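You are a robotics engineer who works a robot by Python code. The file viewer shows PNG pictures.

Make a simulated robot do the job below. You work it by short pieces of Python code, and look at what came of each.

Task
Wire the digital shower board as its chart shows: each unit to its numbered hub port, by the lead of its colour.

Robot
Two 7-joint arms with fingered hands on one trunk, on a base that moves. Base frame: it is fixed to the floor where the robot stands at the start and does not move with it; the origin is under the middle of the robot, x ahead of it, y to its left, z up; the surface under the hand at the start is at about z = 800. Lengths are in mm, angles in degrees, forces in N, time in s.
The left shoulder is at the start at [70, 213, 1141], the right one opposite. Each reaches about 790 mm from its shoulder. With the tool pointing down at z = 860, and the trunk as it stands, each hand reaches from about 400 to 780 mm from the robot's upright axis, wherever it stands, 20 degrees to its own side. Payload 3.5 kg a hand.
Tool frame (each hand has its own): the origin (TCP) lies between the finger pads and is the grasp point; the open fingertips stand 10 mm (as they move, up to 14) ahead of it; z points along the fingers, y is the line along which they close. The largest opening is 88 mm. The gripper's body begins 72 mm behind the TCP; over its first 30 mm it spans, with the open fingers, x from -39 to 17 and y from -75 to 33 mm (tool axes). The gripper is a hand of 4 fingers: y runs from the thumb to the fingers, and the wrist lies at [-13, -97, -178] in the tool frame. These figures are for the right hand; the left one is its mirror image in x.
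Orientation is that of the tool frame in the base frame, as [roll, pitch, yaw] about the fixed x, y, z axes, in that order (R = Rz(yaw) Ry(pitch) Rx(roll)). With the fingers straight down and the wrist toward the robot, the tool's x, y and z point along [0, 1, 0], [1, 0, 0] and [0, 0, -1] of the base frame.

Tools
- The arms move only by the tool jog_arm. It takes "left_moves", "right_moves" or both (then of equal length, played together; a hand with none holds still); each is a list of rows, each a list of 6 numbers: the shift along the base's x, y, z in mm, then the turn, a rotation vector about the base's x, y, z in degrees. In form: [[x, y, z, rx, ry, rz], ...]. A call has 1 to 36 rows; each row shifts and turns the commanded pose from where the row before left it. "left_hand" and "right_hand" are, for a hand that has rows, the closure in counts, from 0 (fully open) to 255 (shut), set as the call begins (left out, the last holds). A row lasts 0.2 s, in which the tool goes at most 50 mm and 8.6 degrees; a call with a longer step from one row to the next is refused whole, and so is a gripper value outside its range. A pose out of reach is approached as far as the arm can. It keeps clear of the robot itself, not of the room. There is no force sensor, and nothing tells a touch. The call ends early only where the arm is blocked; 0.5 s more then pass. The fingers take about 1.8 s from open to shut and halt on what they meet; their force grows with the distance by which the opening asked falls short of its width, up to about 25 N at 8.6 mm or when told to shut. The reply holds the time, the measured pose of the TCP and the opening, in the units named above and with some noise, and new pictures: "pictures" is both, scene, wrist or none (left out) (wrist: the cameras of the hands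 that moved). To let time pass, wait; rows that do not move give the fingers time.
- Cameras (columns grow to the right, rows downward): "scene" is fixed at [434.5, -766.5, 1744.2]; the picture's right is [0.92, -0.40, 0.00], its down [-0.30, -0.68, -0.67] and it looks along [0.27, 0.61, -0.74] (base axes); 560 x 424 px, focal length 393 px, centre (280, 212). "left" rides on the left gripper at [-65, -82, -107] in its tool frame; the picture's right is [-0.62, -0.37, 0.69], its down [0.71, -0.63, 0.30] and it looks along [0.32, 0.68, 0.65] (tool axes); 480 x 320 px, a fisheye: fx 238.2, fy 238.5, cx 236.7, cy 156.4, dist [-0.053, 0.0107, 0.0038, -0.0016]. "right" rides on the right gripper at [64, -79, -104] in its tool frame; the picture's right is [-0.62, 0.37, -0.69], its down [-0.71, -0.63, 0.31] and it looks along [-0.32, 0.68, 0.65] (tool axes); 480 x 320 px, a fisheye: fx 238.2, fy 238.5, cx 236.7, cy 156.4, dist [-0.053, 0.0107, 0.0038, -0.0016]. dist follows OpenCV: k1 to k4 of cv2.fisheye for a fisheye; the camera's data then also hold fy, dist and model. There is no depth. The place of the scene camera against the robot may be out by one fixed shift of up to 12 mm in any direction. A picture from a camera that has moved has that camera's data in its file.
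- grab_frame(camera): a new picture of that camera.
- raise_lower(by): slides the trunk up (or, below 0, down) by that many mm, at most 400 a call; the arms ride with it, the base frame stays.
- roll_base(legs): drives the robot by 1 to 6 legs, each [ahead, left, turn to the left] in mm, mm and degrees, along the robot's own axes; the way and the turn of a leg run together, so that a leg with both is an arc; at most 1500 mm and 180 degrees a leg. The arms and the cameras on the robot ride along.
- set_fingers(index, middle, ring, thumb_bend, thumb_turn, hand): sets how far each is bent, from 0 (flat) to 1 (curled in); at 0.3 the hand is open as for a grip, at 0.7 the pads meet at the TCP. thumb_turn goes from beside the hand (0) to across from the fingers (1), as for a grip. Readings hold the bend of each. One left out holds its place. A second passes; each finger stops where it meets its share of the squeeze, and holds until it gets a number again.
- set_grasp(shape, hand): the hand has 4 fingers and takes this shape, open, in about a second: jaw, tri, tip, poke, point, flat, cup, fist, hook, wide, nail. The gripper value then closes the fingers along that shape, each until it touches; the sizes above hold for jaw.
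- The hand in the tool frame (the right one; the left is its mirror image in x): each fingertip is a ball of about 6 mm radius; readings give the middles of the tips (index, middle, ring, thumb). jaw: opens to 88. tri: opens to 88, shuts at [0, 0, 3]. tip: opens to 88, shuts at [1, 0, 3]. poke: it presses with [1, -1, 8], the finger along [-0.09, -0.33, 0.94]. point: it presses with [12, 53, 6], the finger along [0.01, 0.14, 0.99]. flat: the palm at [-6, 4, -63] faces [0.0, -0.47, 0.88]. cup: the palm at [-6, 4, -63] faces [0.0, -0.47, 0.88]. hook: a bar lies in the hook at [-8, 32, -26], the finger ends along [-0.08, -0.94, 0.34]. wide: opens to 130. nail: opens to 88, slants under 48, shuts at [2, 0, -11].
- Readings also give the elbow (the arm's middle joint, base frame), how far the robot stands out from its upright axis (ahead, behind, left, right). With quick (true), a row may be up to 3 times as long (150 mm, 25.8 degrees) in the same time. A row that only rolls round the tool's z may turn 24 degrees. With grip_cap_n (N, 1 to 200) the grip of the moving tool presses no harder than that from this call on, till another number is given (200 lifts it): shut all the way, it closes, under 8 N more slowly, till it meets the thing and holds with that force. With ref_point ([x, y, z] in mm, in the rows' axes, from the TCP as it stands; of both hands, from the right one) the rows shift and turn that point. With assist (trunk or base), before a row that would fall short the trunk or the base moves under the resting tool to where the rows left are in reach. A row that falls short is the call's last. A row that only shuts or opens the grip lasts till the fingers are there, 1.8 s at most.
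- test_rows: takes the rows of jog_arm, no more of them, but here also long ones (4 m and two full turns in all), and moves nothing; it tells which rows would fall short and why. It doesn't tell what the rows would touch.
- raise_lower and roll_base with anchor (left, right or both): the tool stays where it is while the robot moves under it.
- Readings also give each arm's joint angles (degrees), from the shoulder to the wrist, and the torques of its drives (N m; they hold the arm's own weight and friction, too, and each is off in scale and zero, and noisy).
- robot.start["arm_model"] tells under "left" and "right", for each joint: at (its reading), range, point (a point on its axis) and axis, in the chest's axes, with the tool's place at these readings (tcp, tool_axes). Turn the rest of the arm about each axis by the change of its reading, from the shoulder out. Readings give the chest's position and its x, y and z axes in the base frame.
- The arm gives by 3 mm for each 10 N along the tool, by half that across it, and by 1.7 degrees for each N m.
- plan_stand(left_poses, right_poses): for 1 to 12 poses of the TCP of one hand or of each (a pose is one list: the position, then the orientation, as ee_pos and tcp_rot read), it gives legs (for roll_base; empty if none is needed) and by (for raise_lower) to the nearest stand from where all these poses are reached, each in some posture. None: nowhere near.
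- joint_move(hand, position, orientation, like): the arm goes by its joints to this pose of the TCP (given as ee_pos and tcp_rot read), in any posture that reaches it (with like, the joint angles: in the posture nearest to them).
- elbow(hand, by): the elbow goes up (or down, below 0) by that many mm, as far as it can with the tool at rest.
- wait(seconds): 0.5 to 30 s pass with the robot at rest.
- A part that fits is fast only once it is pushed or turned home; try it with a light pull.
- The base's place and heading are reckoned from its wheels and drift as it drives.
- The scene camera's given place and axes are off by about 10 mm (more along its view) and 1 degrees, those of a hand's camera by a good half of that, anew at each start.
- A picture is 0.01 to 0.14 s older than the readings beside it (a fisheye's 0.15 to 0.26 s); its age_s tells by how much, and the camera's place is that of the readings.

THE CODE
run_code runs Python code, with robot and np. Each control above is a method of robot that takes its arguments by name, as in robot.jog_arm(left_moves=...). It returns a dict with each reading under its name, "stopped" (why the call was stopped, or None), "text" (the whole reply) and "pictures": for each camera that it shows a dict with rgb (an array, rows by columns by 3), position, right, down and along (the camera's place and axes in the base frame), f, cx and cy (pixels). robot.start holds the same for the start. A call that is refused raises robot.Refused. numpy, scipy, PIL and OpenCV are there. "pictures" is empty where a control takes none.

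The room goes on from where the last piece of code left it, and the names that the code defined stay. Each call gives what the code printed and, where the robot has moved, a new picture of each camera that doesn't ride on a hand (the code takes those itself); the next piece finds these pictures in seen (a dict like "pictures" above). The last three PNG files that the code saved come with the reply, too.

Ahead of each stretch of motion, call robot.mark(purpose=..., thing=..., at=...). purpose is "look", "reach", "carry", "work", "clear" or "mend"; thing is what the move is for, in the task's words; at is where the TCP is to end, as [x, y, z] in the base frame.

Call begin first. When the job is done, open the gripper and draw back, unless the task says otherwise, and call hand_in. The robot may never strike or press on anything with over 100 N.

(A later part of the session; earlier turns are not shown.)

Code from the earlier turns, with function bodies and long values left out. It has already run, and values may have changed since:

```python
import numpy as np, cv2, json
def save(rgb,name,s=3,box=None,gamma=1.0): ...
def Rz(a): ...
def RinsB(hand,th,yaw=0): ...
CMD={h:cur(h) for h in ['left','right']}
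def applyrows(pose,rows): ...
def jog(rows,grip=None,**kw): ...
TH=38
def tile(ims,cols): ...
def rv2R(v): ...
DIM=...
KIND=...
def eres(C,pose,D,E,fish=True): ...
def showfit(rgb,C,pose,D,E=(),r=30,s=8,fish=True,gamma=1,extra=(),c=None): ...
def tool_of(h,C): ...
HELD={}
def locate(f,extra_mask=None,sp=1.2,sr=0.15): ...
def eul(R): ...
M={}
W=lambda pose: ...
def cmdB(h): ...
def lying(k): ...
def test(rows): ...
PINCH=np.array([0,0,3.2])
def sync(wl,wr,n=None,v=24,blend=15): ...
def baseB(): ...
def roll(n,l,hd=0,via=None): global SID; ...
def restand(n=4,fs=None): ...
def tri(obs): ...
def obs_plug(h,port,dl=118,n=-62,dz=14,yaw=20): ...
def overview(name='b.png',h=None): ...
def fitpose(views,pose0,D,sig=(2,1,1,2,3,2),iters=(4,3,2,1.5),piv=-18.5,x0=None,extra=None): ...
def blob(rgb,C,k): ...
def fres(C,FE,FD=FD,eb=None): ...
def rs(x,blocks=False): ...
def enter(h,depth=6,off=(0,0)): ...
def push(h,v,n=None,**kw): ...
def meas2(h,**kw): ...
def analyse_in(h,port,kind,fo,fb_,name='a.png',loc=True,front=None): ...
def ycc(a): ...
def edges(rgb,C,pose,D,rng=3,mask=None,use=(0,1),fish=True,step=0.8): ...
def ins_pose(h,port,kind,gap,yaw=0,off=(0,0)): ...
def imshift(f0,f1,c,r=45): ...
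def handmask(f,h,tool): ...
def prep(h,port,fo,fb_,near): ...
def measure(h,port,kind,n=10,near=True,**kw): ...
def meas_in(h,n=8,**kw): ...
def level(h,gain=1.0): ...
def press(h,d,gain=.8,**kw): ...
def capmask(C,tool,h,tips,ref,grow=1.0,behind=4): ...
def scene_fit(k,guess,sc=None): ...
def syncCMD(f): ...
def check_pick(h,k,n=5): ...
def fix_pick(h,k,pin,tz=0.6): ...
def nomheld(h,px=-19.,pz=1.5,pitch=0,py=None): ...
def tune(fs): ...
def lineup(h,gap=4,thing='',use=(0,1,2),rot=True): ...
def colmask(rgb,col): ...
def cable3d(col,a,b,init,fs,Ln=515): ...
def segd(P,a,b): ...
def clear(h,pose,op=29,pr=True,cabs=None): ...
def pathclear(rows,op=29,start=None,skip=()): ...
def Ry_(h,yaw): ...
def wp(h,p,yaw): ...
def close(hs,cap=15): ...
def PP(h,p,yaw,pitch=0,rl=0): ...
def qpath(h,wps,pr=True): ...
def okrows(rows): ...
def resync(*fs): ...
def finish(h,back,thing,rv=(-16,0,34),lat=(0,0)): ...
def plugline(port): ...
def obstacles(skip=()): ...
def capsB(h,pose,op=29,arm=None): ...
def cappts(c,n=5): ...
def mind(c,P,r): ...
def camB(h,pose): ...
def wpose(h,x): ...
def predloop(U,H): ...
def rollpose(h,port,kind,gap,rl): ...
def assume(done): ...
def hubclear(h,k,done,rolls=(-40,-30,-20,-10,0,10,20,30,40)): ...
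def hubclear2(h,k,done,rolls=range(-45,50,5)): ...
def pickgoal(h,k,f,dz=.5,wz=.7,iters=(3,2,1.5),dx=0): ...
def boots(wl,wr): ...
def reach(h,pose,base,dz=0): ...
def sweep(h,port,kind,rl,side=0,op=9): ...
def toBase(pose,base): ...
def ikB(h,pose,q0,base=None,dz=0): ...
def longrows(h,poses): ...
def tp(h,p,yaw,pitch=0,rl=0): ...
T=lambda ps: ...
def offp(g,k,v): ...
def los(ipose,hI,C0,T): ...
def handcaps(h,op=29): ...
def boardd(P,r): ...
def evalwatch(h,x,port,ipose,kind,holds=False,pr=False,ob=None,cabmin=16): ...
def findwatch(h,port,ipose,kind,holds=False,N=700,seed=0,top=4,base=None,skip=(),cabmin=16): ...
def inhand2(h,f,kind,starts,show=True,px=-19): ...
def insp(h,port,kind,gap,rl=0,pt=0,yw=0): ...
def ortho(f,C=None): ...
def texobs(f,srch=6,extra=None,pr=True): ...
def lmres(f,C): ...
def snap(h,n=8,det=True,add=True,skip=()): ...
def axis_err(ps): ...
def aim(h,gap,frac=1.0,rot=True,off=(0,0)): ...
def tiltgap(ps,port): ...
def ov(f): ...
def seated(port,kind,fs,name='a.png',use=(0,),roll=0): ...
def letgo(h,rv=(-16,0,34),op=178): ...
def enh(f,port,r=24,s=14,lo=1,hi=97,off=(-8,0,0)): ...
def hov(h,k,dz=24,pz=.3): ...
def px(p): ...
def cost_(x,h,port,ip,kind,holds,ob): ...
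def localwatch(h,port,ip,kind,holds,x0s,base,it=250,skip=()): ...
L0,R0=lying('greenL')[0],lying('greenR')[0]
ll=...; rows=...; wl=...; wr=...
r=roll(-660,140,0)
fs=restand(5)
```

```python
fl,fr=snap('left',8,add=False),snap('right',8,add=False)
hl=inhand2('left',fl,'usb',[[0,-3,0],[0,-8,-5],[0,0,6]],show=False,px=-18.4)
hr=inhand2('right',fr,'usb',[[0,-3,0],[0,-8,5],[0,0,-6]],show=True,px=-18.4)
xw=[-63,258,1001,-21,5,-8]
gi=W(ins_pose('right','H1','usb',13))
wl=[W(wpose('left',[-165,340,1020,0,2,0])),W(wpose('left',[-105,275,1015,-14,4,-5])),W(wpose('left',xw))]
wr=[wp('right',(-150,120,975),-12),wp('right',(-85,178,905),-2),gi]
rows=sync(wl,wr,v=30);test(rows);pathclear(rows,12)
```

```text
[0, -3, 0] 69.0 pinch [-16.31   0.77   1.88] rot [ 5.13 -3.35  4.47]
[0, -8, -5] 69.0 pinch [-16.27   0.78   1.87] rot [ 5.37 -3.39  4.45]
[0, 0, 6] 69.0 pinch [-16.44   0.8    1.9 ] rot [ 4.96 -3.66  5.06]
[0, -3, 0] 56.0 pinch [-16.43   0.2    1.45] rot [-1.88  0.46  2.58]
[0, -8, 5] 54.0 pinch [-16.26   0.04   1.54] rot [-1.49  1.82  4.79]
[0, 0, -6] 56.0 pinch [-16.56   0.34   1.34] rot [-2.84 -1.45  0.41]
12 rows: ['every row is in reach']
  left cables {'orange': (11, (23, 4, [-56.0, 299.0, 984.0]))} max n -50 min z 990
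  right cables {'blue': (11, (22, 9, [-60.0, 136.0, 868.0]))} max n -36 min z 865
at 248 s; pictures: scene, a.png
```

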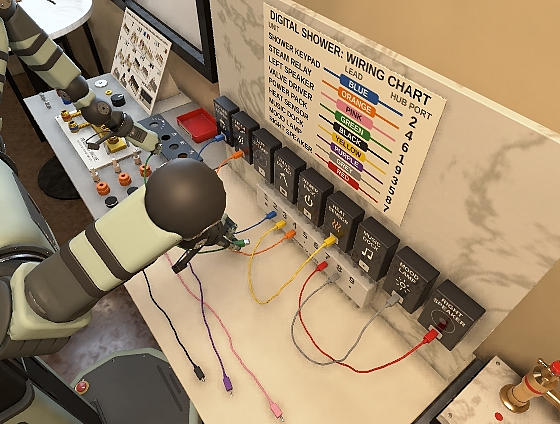

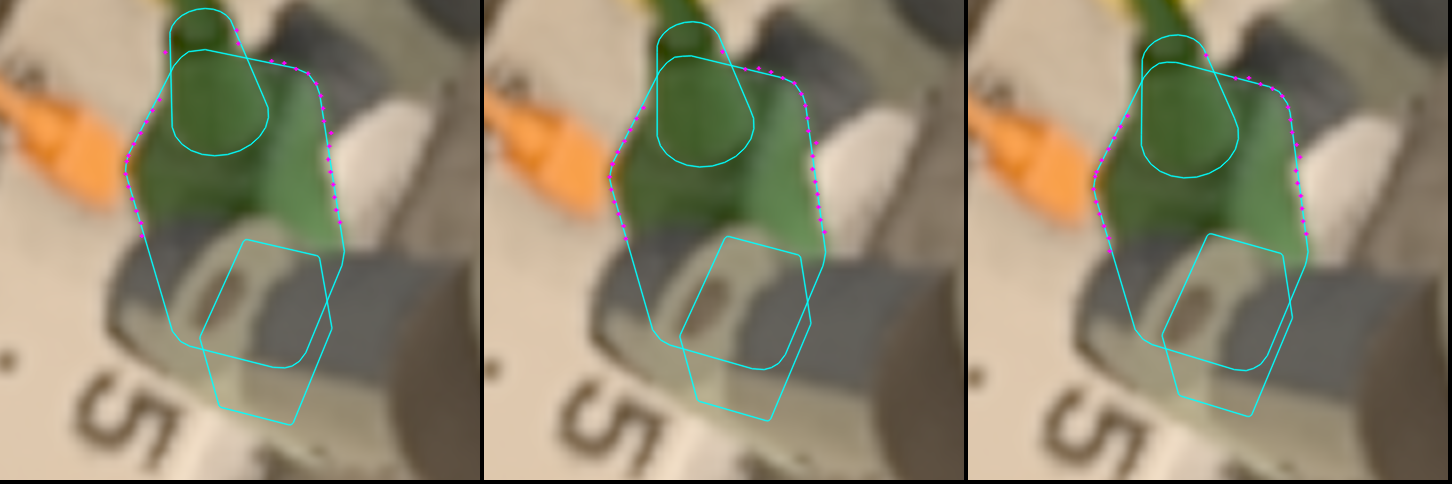

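```python
print(KIND)
r=jog(rows)
o=measure('right','H1','usb',near=False,use=(0,1,2),starts=((0,0),(5,0),(-5,0),(0,5),(0,-5)))
```

```text
{'blue': 'usb', 'orange': 'usb', 'green': 'usb', 'yellow': 'usb', 'red': 'jack', 'pink': 'jack', 'purple': 'jack', 'black': 'barrel', 'grey': 'barrel'}
t 251.3 left err [-2.11 -2.77  3.1  -0.19  0.1  -0.05] open 10.6 q [113.5, 25.2, 14.5, 77.6, -38.4, -33.6, -113.1] chest z 1239.1
t 251.3 right err [-0.45 -3.33  2.09  0.08  0.02 -0.04] open 8.7 q [94.4, -0.2, 32.3, 69.2, -8.5, 3.3, -106.7] chest z 1239.1
  start 0 0 score 103.9 [-15.23   0.11   2.02] [-3.69 -3.17  0.8 ]
  start 5 0 score 103.8 [-15.23   0.11   2.02] [-3.71 -3.18  0.79]
  start -5 0 score 103.7 [-15.22   0.11   2.02] [-3.74 -3.19  0.79]
  start 0 5 score 103.9 [-15.23   0.11   2.02] [-3.69 -3.17  0.8 ]
  start 0 -5 score 103.8 [-15.23   0.11   2.02] [-3.71 -3.18  0.79]
cams [-1.04  2.34 -0.67 -0.28 -0.01  0.03] 1 40 [ 0.82  3.06 -1.28  0.1  -0.03  0.03] 4 39
change [-0.    0.47 -1.06 -3.49 -3.17  0.8 ] score 104.0 | TIP [-15.23   0.11   2.02] front [-27.01  -0.07   1.38] rot [-3.69 -3.17  0.8 ] pinch [-18.14   0.27   2.66]
at 252 s; pictures: scene, a.png
```

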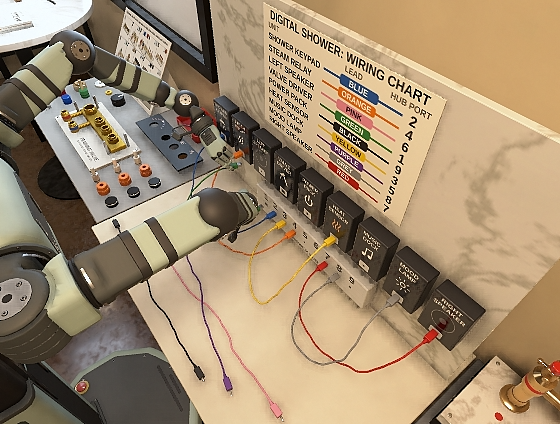

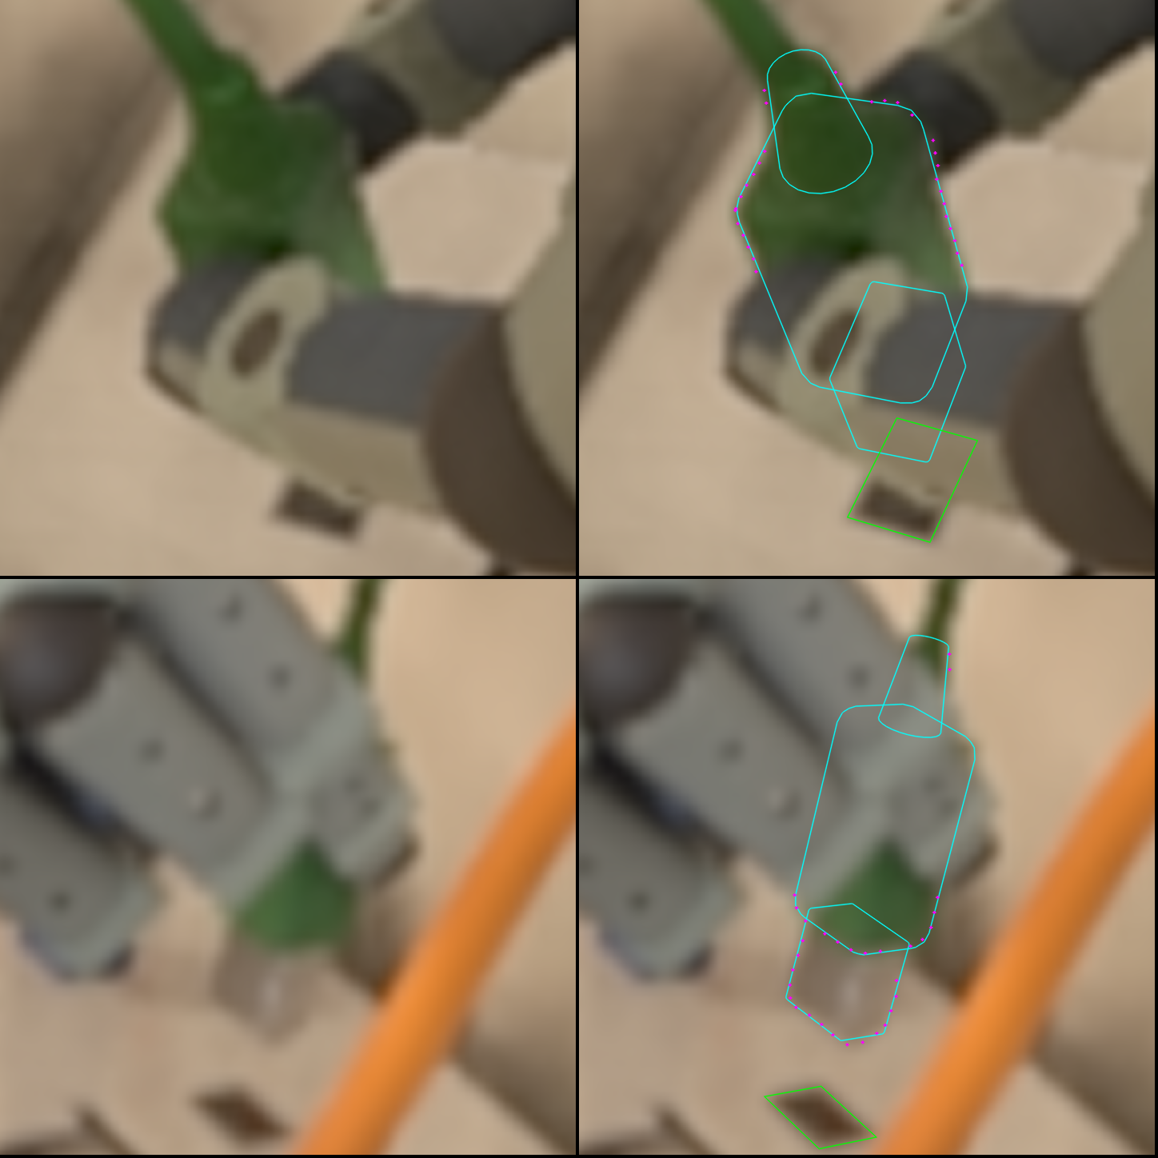

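```python
o=lineup('right',4,'green lead into hub port 1')
```

```text
t 253.6 right err [ 1.44 -1.99  1.25  0.16  0.05  0.08] open 8.6 q [91.3, 0.5, 33.6, 62.2, -10.7, -3.5, -104.5] chest z 1239.1
watcher shift [-0.26 -0.45]
cams [-0.9   2.23  0.36 -0.25 -0.05  0.08] 1 38 [ 0.85  2.81 -1.2   0.18 -0.05  0.06] 2 22
change [-0.59  0.11 -0.22  2.49  0.52 -1.84] score 110.0 | TIP [-2.34  0.03 -0.3 ] front [-14.13   0.37  -0.19] rot [ 2.6   0.49 -1.68] pinch [-17.59   0.31   2.88]
at 254 s; pictures: scene, a.png
```

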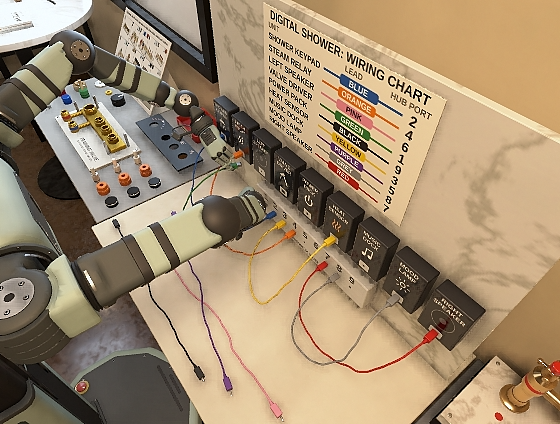

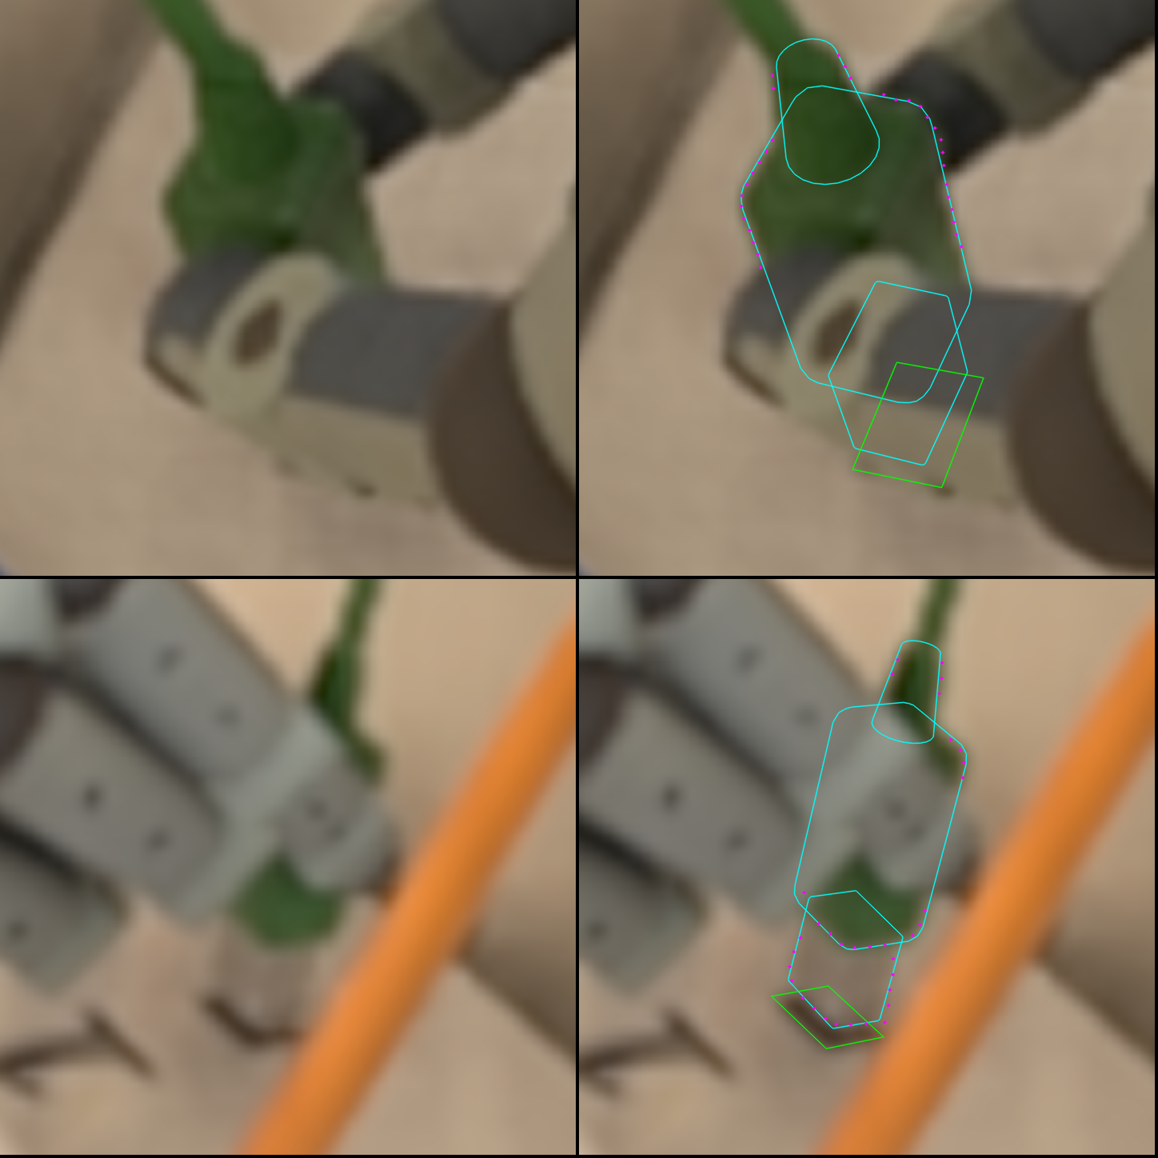

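```python
r=enter('right',8)
ps=meas_in('right');print(tiltgap(ps,'H1'),axis_err(ps))
```

```text
t 255.6 right err [-2.17 -1.55  0.85  0.24  0.06  0.23] open 10.8 q [90.0, -0.4, 33.6, 58.1, -10.7, -6.1, -103.9] chest z 1239.1
[[1.5, 9.4, 3.8], [1.9, -12.4, 1.7]] F [ 3.9  -0.03 -0.41]
watcher shift [-0.32 -0.18]
IN: score 83.0 front [-6.48  0.91 -0.03] +- 0.13 depth 5.3 rot [ 1.72  0.29 -3.99] pinch [-16.73   0.07   2.51]
5.953871438644082 [ 0.35 -3.99]
at 256 s; pictures: scene, a.png
```

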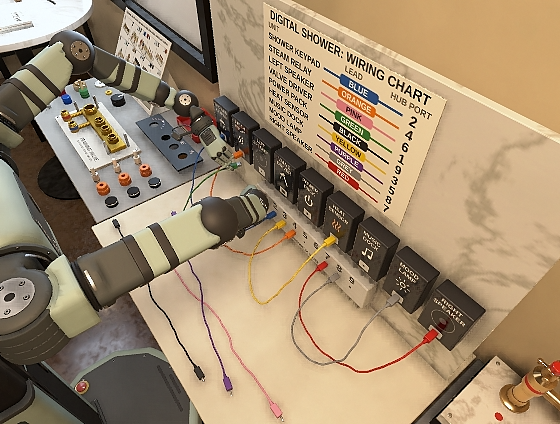

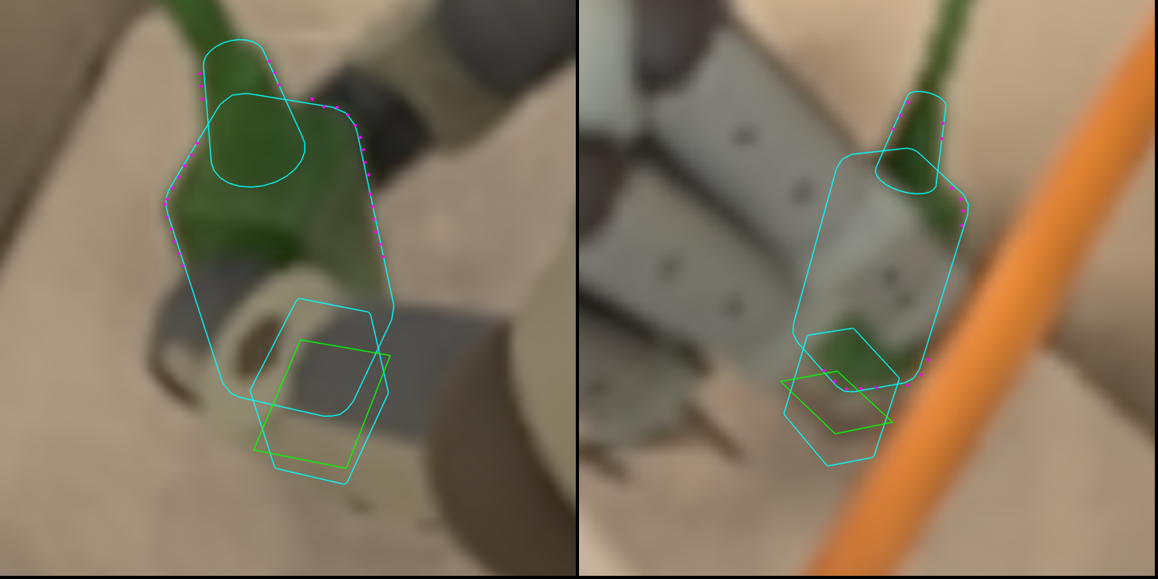

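```python
r=push('right',[12,-2.0,-.2])
ps=meas_in('right');print(tiltgap(ps,'H1'),axis_err(ps))
```

```text
t 257.4 right err [-9.43 -0.33  0.15  0.16  0.56  0.63] open 11.2 q [88.4, -1.3, 33.6, 53.8, -10.9, -9.2, -103.4] chest z 1239.6
[[1.2, 10.4, 3.0], [2.1, -12.1, 0.8]] F [14.02 -0.85 -0.8 ]
watcher shift [ 0.2 -0.1]
IN: score 90.0 front [-3.49  1.74 -1.03] +- 0.12 depth 8.3 rot [ 3.64 -0.59 -3.78] pinch [-15.06   0.09   2.28]
2.977116878683439 [-0.47 -3.8 ]
at 257 s; pictures: scene, a.png
```

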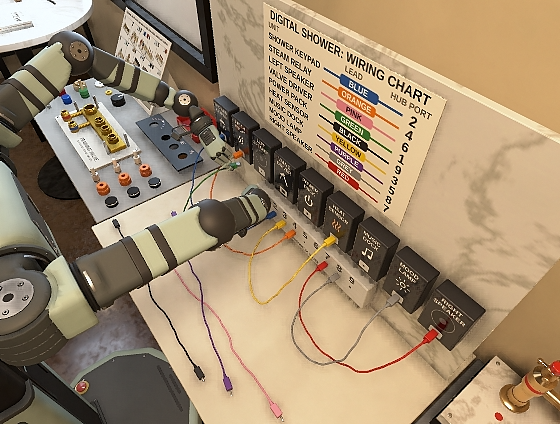

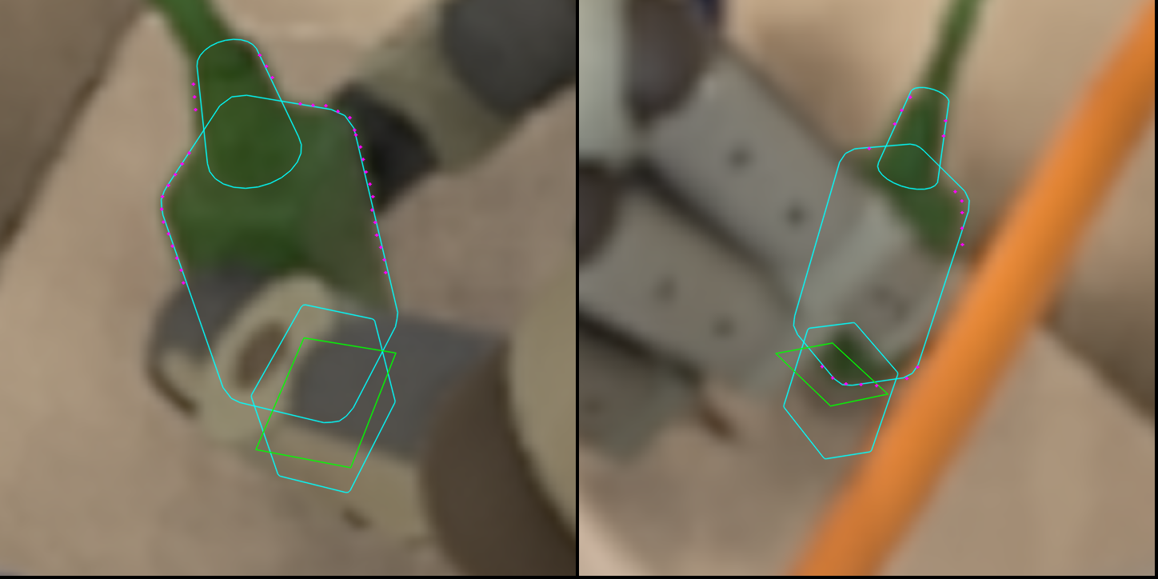

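```python
r=push('right',[3,-2.2,0],n=3)
ps=meas_in('right');print(tiltgap(ps,'H1'),axis_err(ps));m=M['right'];print(m['fo']['d'],list(m['fo']['obs']),[(n,len(e)) for n,e in m['fo']['FE']],m['fb']['d'])
save(tile([m['fo']['rgb'].astype(np.uint8),m['fb']['rgb'].astype(np.uint8)],2),'b.png',1.4)
```

```text
t 258.2 right err [-8.42  1.09  1.55  0.16  0.56  0.63] open 11.4 q [88.1, -1.4, 33.5, 52.6, -11.0, -10.1, -103.4] chest z 1239.0
[[0.6, 8.7, 3.0], [1.9, -13.1, 2.1]] F [12.6  -2.65  0.68]
watcher shift [ 0.24 -0.14]
IN: score 82.0 front [ 0.46  1.27 -1.06] +- 0.16 depth 12.2 rot [5.51 2.17 1.  ] pinch [-15.38   0.48   2.3 ]
-0.8141505320699153 [2.12 1.1 ]
[-0.37  1.51 -1.04 -0.27 -0.04  0.08] ['D2'] [('U1p', 24), ('U2p', 33)] [ 1.19  1.93 -0.78  0.12 -0.04  0.06]
at 259 s; pictures: scene, a.png, b.png
```

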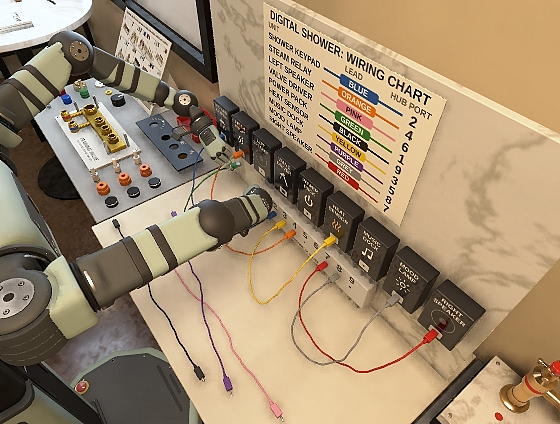

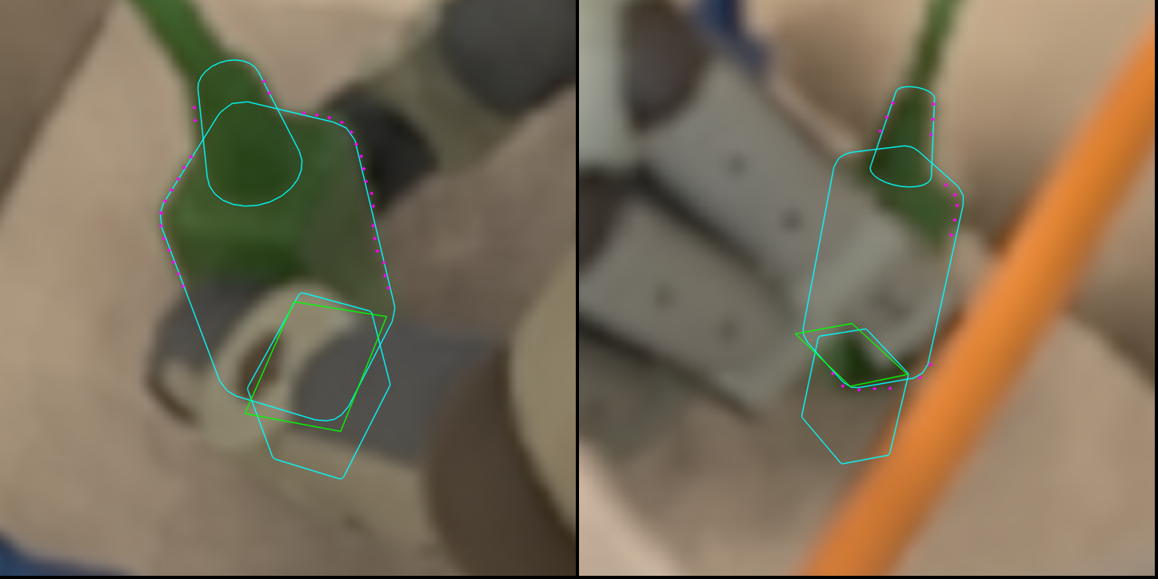

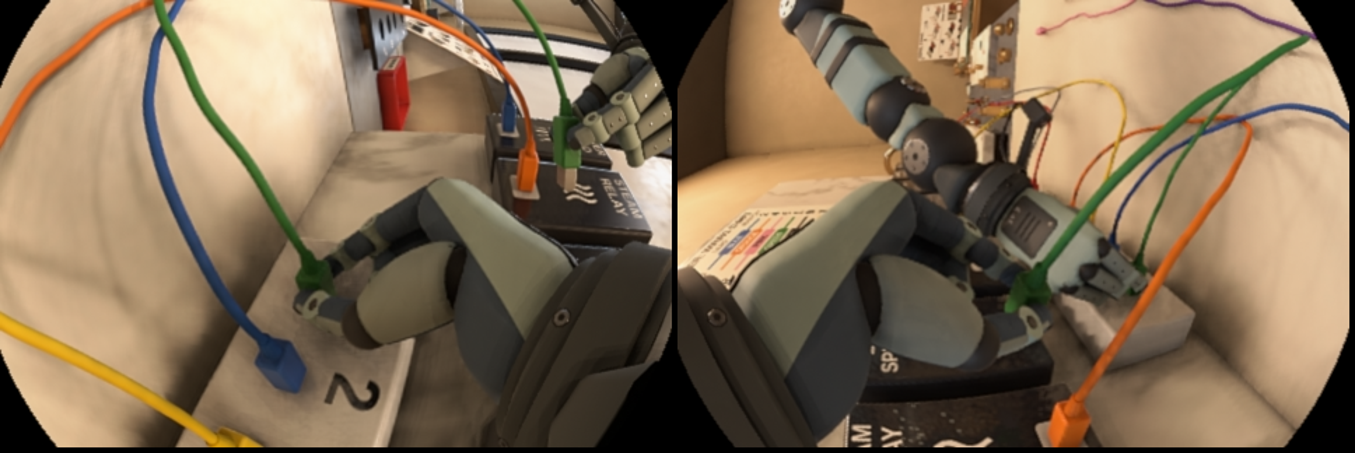

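```python
r=push('right',[2.5,0.4,-.3],n=2)
ps=meas_in('right',front=0);print(tiltgap(ps,'H1'),axis_err(ps))
```

```text
t 259.2 right err [-10.48   0.37   2.15   0.14   0.66   0.63] open 11.0 q [87.8, -1.6, 33.6, 51.7, -10.9, -10.7, -103.2] chest z 1239.2
[[0.6, 8.7, 3.0], [1.3, -13.1, 2.3]] F [16.05 -0.04 -1.32]
watcher shift [ 0.45 -0.13]
IN: score 82.0 front [ 0.81  1.41 -1.19] +- 0.14 depth 12.6 rot [5.68 2.45 1.71] pinch [-15.52   0.51   2.56]
-1.2826169526728821 [2.37 1.83]
at 259 s; pictures: scene, a.png
```

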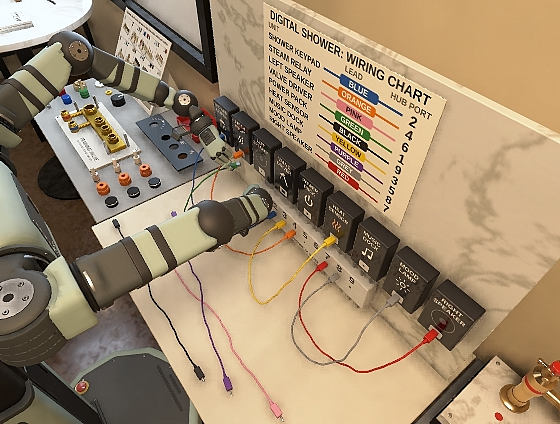

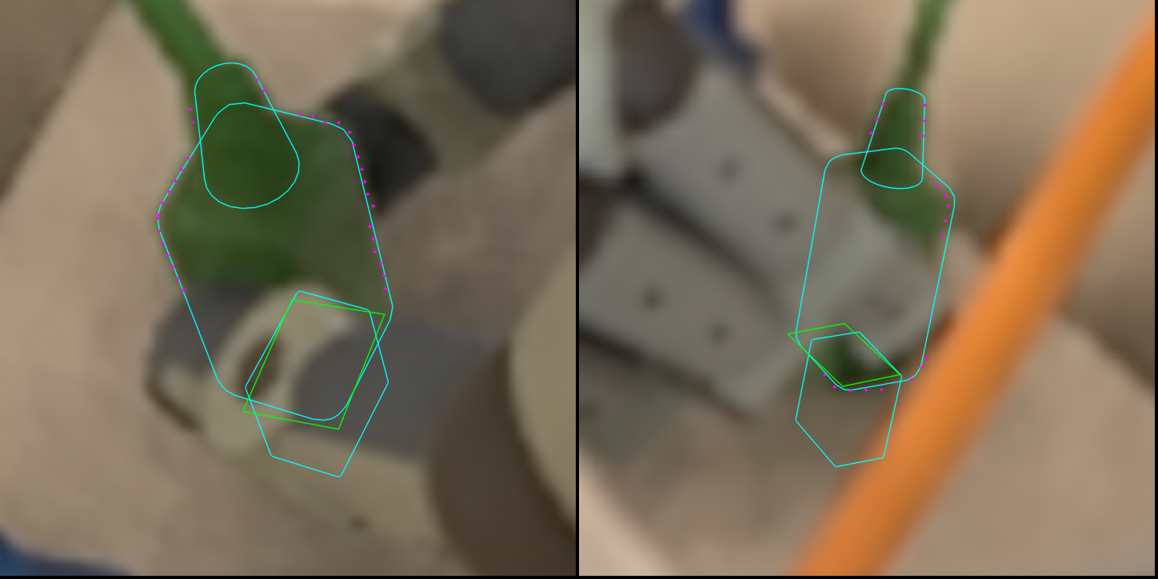

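```python
ok=finish('right',12.8,'green lead in hub port 1',lat=(2.0,0.3),rv=(-16,-2,34))
print(ok)
```

```text
t 260.5 right err [ 0.25 -0.58  1.85  0.22  0.16  0.13] open 10.0 q [89.5, -0.7, 33.2, 56.2, -11.1, -7.2, -103.4] chest z 1239.9
[[0.6, 8.7, 3.0], [-1.8, -12.8, 1.7]] F [ 2.56 -0.95  1.7 ]
watcher shift [-0.12 -0.71]
IN: score 88.0 front [ 0.19  0.21 -0.12] +- 0.14 depth 12.0 rot [0.8  1.61 0.45] pinch [-17.36   0.64   2.03]
gap -0.42
t 263.4 right err [ 0.77 -2.44  1.85  0.14  0.15  0.18] open 27.4 q [97.8, 2.9, 34.9, 69.2, -8.7, -3.0, -103.6] chest z 1237.4
watcher shift [-0.34 -0.47]
H1 front [0.63 0.34 0.17] rot [1.32 0.85 0.12] gap -0.73
True
at 264 s; pictures: scene, b.png, a.png
```

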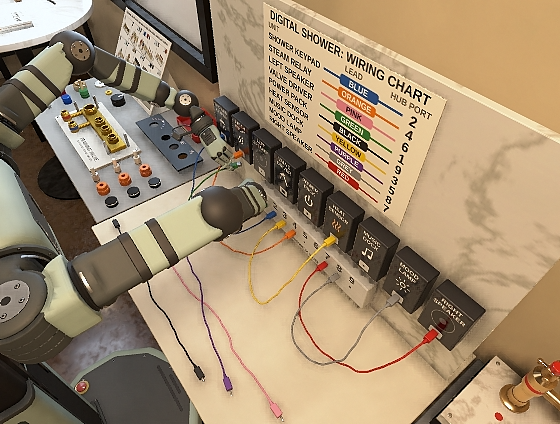

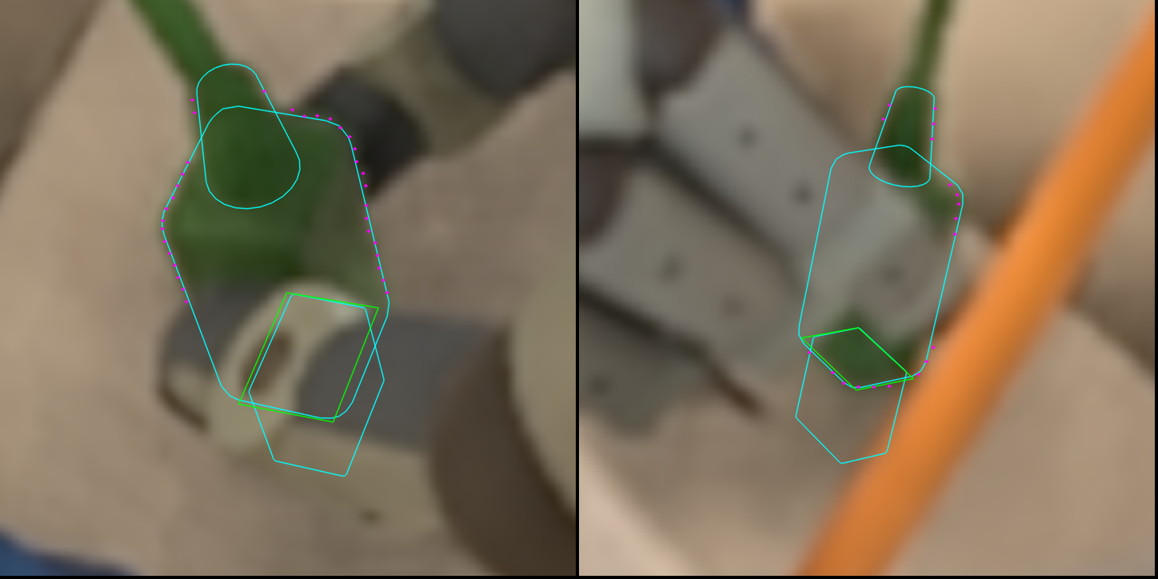

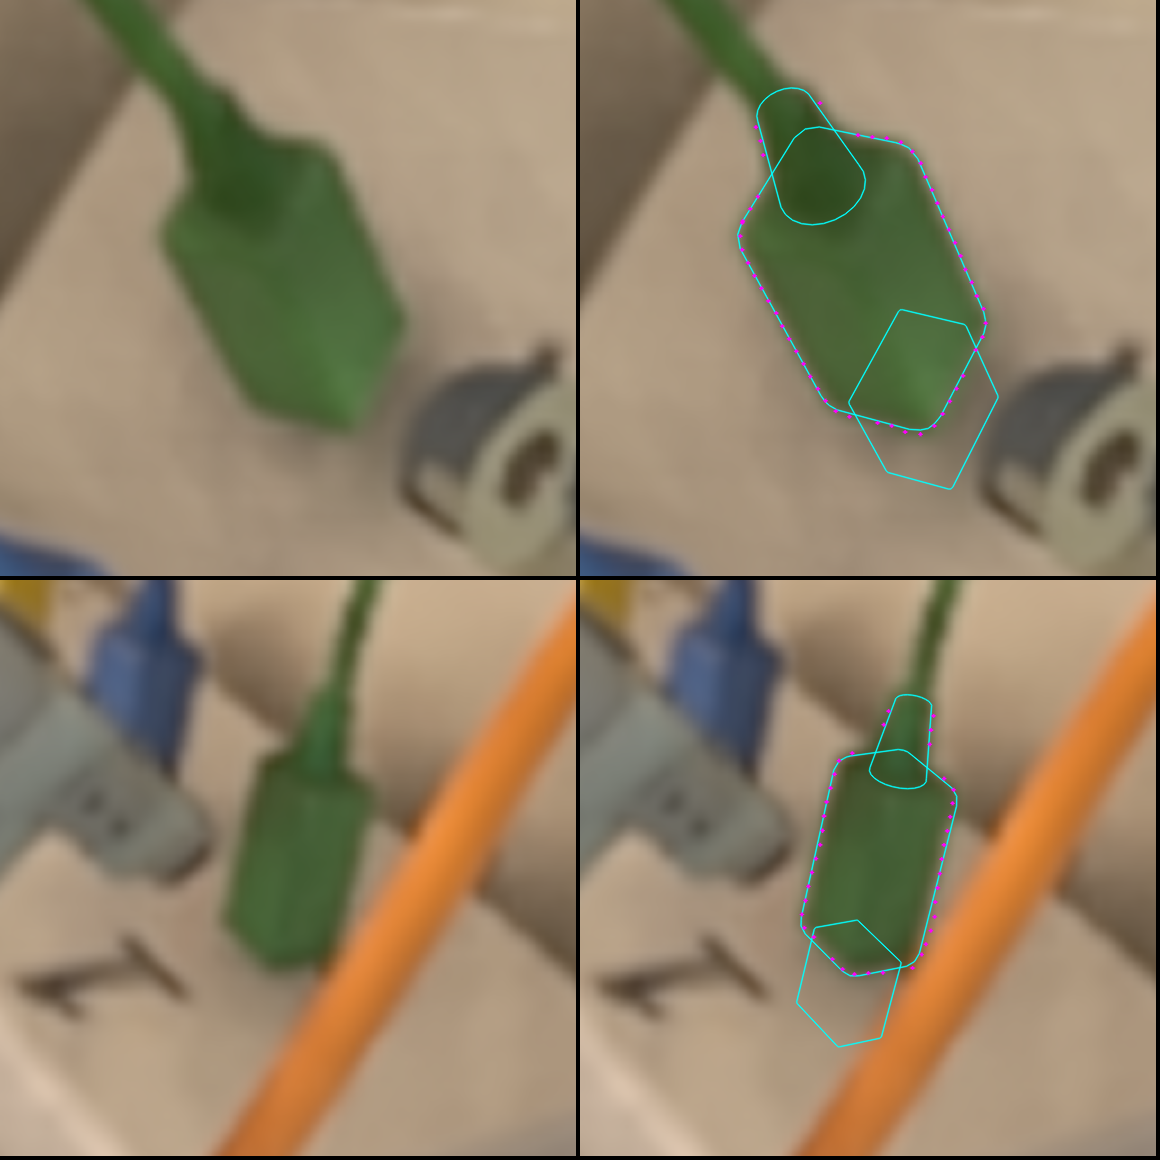

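```python
fo,fb_=M['last'];syncCMD(fo);syncCMD(fb_)
hl=inhand2('left',fb_,'usb',[[0,-3,0],[0,-8,-5],[0,0,6]],show=False,px=-18.4)
ip=ins_pose('left','U4','usb',4)
xs=localwatch('right','U4',ip,'usb',False,[[-40,-20,1028,-4,4,-1],[-40,20,990,0,0,0],[-45,0,940,0,0,0]],(-656,136),it=200)
```

```text
[0, -3, 0] 71.0 pinch [-16.54  -1.02   0.1 ] rot [  9.9  -16.08   7.46]
[0, -8, -5] 71.0 pinch [-16.47  -1.09   0.06] rot [ 10.06 -16.03   7.48]
[0, 0, 6] 73.0 pinch [-16.5   -1.31  -0.06] rot [ 10.3  -16.94   8.73]
[ -36.  -15. 1005.  -12.    1.   -2.] cost 6.8 dist 258 az 44 el 16 | cable 51 hand 30 board 24 table 195 | img 29 los cable 110 tip 7 front 2 own 17
    margin 39
[-59.  -4. 987.   3.   5.   0.] cost 15.2 dist 273 az 48 el 12 | cable 62 hand 31 board 49 table 178 | img 4 los cable 92 tip 10 front 3 own -0
    margin 41
[-40.   0. 939.  -4.  -0.   4.] cost 14.7 dist 253 az 46 el -2 | cable 34 hand 36 board 32 table 130 | img 4 los cable 64 tip 9 front 4 own -1
    margin 41
at 264 s; pictures: none, as the robot has not moved
```

```python
def heldfit(h,kind,fo,fb_,starts,use=(0,1,2),px=-18):
    tool=tool_of(h,fo['C']);ref=tool[0]+tool[1]@PINCH;D=DIM[kind]
    for f in (fo,fb_): f['mask'],f['polys']=capmask(f['C'],tool,h,fo['tips'],ref,grow=0.7)
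    vs=[(f['rgb'],f['C'],f['mask'],use) for f in (fo,fb_)];out=[]
    tp_=tool[0]+tool[1]@((fo['tips'][0]+fo['tips'][3])/2)
    for st in starts:
        R=tool[1]@RinsB(h,TH,0).T@rv2R(st);p0=(tp_-R@[px,.3,1],R)
        ps,Es,x,sd=fitpose(vs,p0,D,sig=(2,1.5,1.5,6,6,6),iters=(4,3,2,1.5,1.2))
        s=sum(np.exp(-.5*(eres(v[1],ps,D,E)/.45)**2).sum() for v,E in zip(vs,Es));out.append((s,ps,Es))
        print(st,s.round(),'pinch',ps[1].T@(tp_-ps[0]),'rot',eul(RinsB(h,TH,0)@tool[1].T@ps[1]))
    s,ps,Es=max(out,key=lambda o:o[0])
    save(tile([showfit(f['rgb'],f['C'],ps,D,E,r=32,s=9,gamma=.7) for f,E in zip((fo,fb_),Es)],2),'a.png',1)
    return tool[1].T@(ps[0]-tool[0]),tool[1].T@ps[1]
fL=snap('left',10,add=False);fR=snap('right',10,add=False);locate(fL);locate(fR)
hl=heldfit('left','usb',fL,fR,[[0,-3,0],[8,-15,7],[0,-12,0]]);print(fL['tips'])
```

```text
[0, -3, 0] 150.0 pinch [-18.95   0.22   1.5 ] rot [-12.47  -9.79  -1.49]
[8, -15, 7] 158.0 pinch [-18.78   0.71   1.47] rot [ -3.27 -10.66  -1.13]
[0, -12, 0] 158.0 pinch [-18.78   0.71   1.47] rot [ -3.27 -10.64  -1.18]
[[ -0.9  10.8   3.9]
 [  7.   -1.8 -49.1]
 [ 21.4  -3.4 -54.5]
 [ -0.2 -12.    1.7]]
at 264 s; pictures: a.png
```

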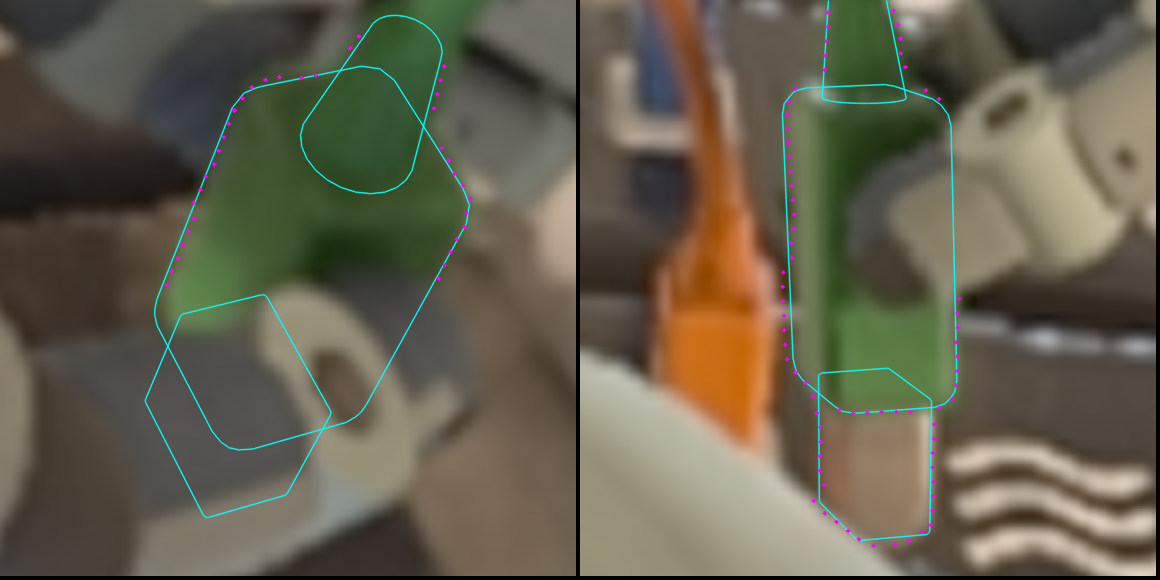

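```python
HELD['left']=hl
gi=W(ins_pose('left','U4','usb',14))
xw=[-38,-17,1008,-10,1,-2]
evalwatch('right',xw,'U4',ins_pose('left','U4','usb',4),'usb',pr=True)
wr=[wp('right',(-70,120,945),-3),wp('right',(-65,20,995),-8),W(wpose('right',xw))]
pi=ins_pose('left','U4','usb',14)
wl=[W(wpose('left',[-72,240,1008,-18,6,-6])),W((pi[0]+[-22,45,12],Rz(-6)@pi[1])),gi]
rows=sync(wl,wr,v=26);test(rows);pathclear(rows,20)
# distance between the hands on the way
def handgap(rows):
    pl,pr2=CMD['left'],CMD['right'];best=1e9
    for a,b in zip(rows['left'],rows['right']):
        pl=applyrows(pl,[a]);pr2=applyrows(pr2,[b])
        for a1,b1,r1 in handcaps('left',25):
            P=np.array([pl[0]+pl[1]@(a1+(b1-a1)*t) for t in np.linspace(0,1,6)])
            for a2,b2,r2 in handcaps('right',25):
                best=min(best,segd(P,pr2[0]+pr2[1]@a2,pr2[0]+pr2[1]@b2).min()-r1-r2)
    print('  hand gap',round(best));return best
handgap(rows)
```

```text
[ -38  -17 1008  -10    1   -2] cost 8.2 dist 264 az 45 el 16 | cable 50 hand 29 board 26 table 198 | img 27 los cable 108 tip 6 front 0 own 16
11 rows: ['every row is in reach']
  left cables {'orange': (0, (22, 4, [-56.0, 299.0, 984.0]))} max n -31 min z 982
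  right cables {} max n -27 min z 907
  hand gap 29
at 264 s; pictures: scene
```

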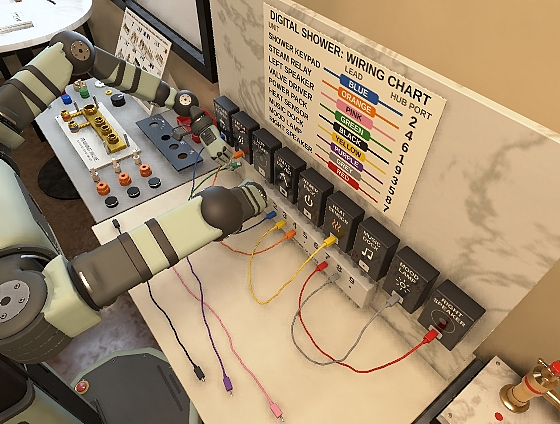

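```python
xs=localwatch('right','U4',ins_pose('left','U4','usb',4),'usb',False,[[-36,-15,1005,-12,1,-2],[-38,-20,985,-12,0,0]],(-656,136),it=200)
```

```text
[-35. -25. 979.  -9.   1.   4.] cost 7.1 dist 265 az 48 el 8 | cable 37 hand 44 board 24 table 170 | img 22 los cable 81 tip 8 front 2 own 12
    margin 44
[-38. -29. 975. -13.   6.   6.] cost 7.0 dist 265 az 47 el 8 | cable 35 hand 47 board 24 table 165 | img 30 los cable 87 tip 7 front 2 own 16
    margin 45
at 264 s; pictures: none, as the robot has not moved
```

```python
xw=[-38,-27,977,-12,5,5]
wr=[wp('right',(-70,115,940),-3),wp('right',(-62,10,970),-8),W(wpose('right',xw))]
rows=sync(wl,wr,v=26);ok=test(rows);pathclear(rows,20);g=handgap(rows)
if ok and g>20:
    robot.mark(purpose='carry',thing='green lead to the valve driver',at=[float(v) for v in gi[0]])
    r=jog(rows)
    o=measure('left','U4','usb',near=False,use=(0,1,2),starts=((0,0),(5,0),(-5,0),(0,5),(0,-5)))
```

```text
11 rows: ['every row is in reach']
  left cables {'orange': (0, (22, 4, [-56.0, 299.0, 984.0]))} max n -31 min z 982
  right cables {} max n -25 min z 906
  hand gap 37
t 267.0 left err [ 3.39 -0.93 -1.07  0.19  0.05 -0.07] open 10.2 q [116.8, -2.6, 24.3, 77.2, -9.1, -10.8, -86.6] chest z 1238.4
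t 267.0 right err [-0.84 -1.18 -1.3   0.14 -0.07 -0.14] open 27.4 q [115.4, 29.0, 22.9, 91.4, -14.4, -1.6, -108.3] chest z 1238.4
  start 0 0 score 133.2 [-11.96   0.37  -0.82] [ 8.15 -1.11  1.27]
  start 5 0 score 132.3 [-11.96   0.33  -0.85] [ 8.27 -1.06  1.2 ]
  start -5 0 score 132.3 [-11.95   0.33  -0.85] [ 8.23 -1.06  1.2 ]
  start 0 5 score 132.0 [-11.99   0.34  -0.82] [ 8.32 -1.11  1.24]
  start 0 -5 score 132.9 [-11.97   0.38  -0.82] [ 8.28 -1.13  1.31]
cams [ 0.02  1.08 -0.13 -0.05  0.02  0.04] 9 26 [ 1.02  1.5   0.92 -0.14 -0.12  0.03] 8 184
change [-1.08  0.28 -0.25  8.01 -1.14  1.31] score 133.0 | TIP [-11.96   0.37  -0.82] front [-23.75   0.12  -1.07] rot [ 8.15 -1.11  1.27] pinch [-16.99   0.04   1.56]
at 267 s; pictures: scene, a.png
```

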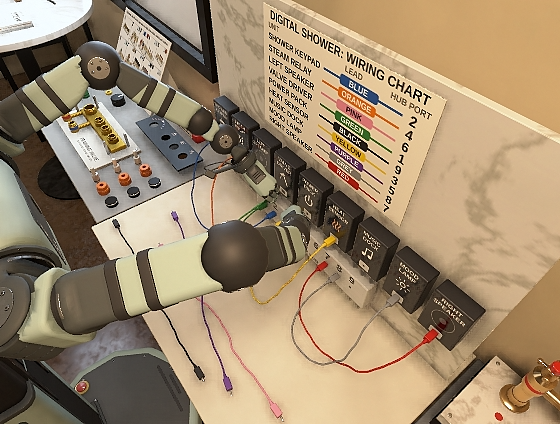

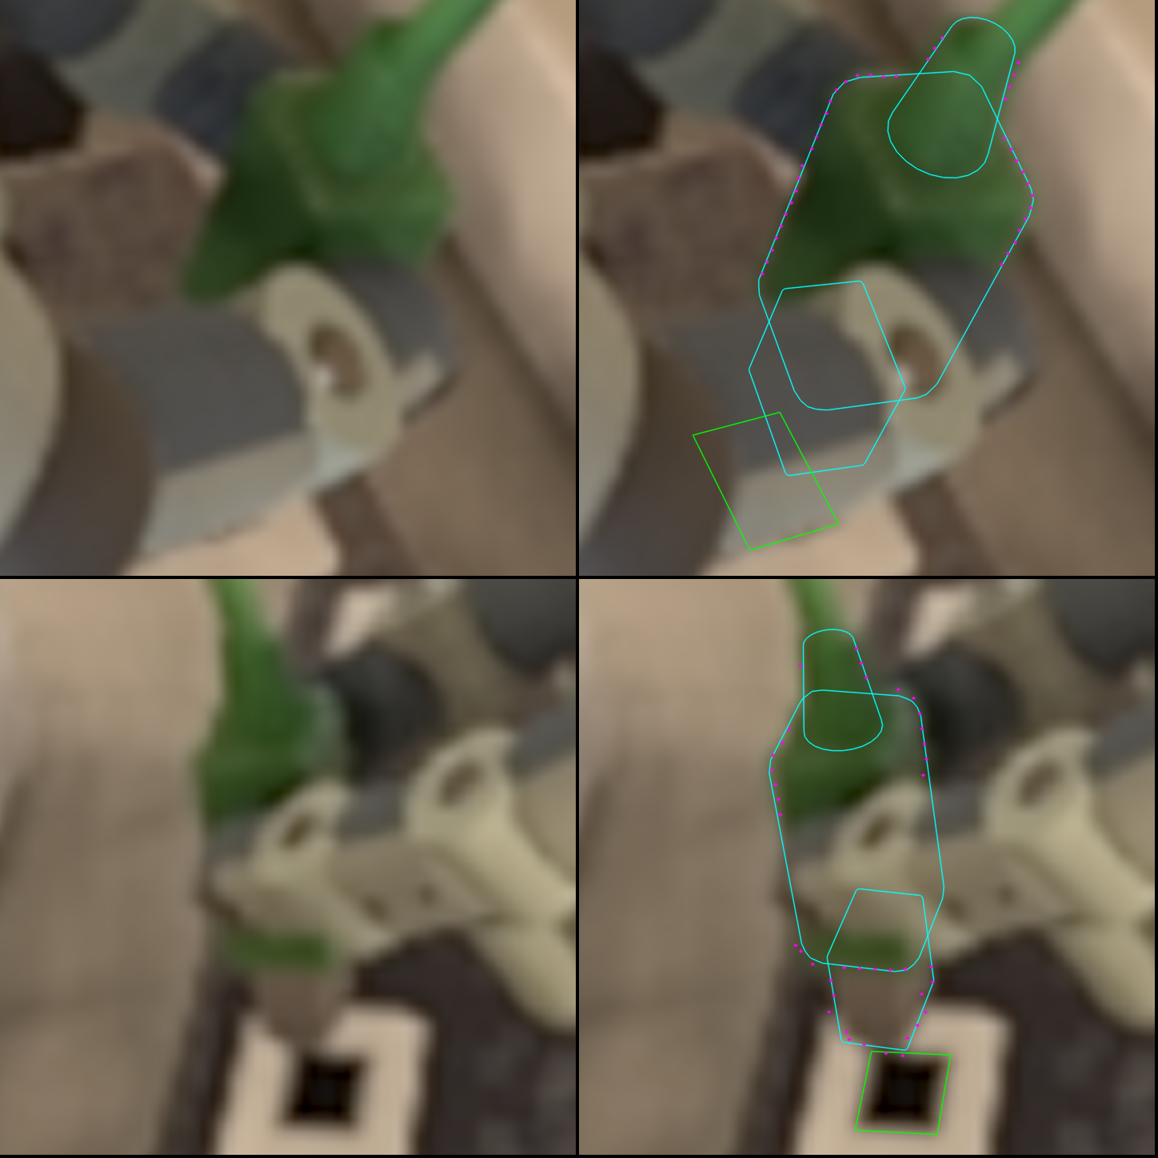

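```python
o=lineup('left',4,'green lead into the valve driver')
```

```text
t 269.0 left err [ 1.23 -1.6  -1.32  0.34 -0.1  -0.06] open 10.2 q [112.9, 2.5, 25.4, 74.9, -16.2, -12.0, -88.6] chest z 1238.4
cams [ 1.04  1.92 -0.54 -0.1  -0.01  0.05] 9 46 [ 0.68  1.58  0.91 -0.17 -0.22  0.08] 8 185
change [ 0.05  0.17  0.03 -4.39  0.13 -0.83] score 127.0 | TIP [-5.17  0.39 -0.59] front [-16.97   0.56  -0.61] rot [-4.32 -0.07 -0.81] pinch [-17.04  -0.23   1.52]
at 269 s; pictures: scene, a.png
```

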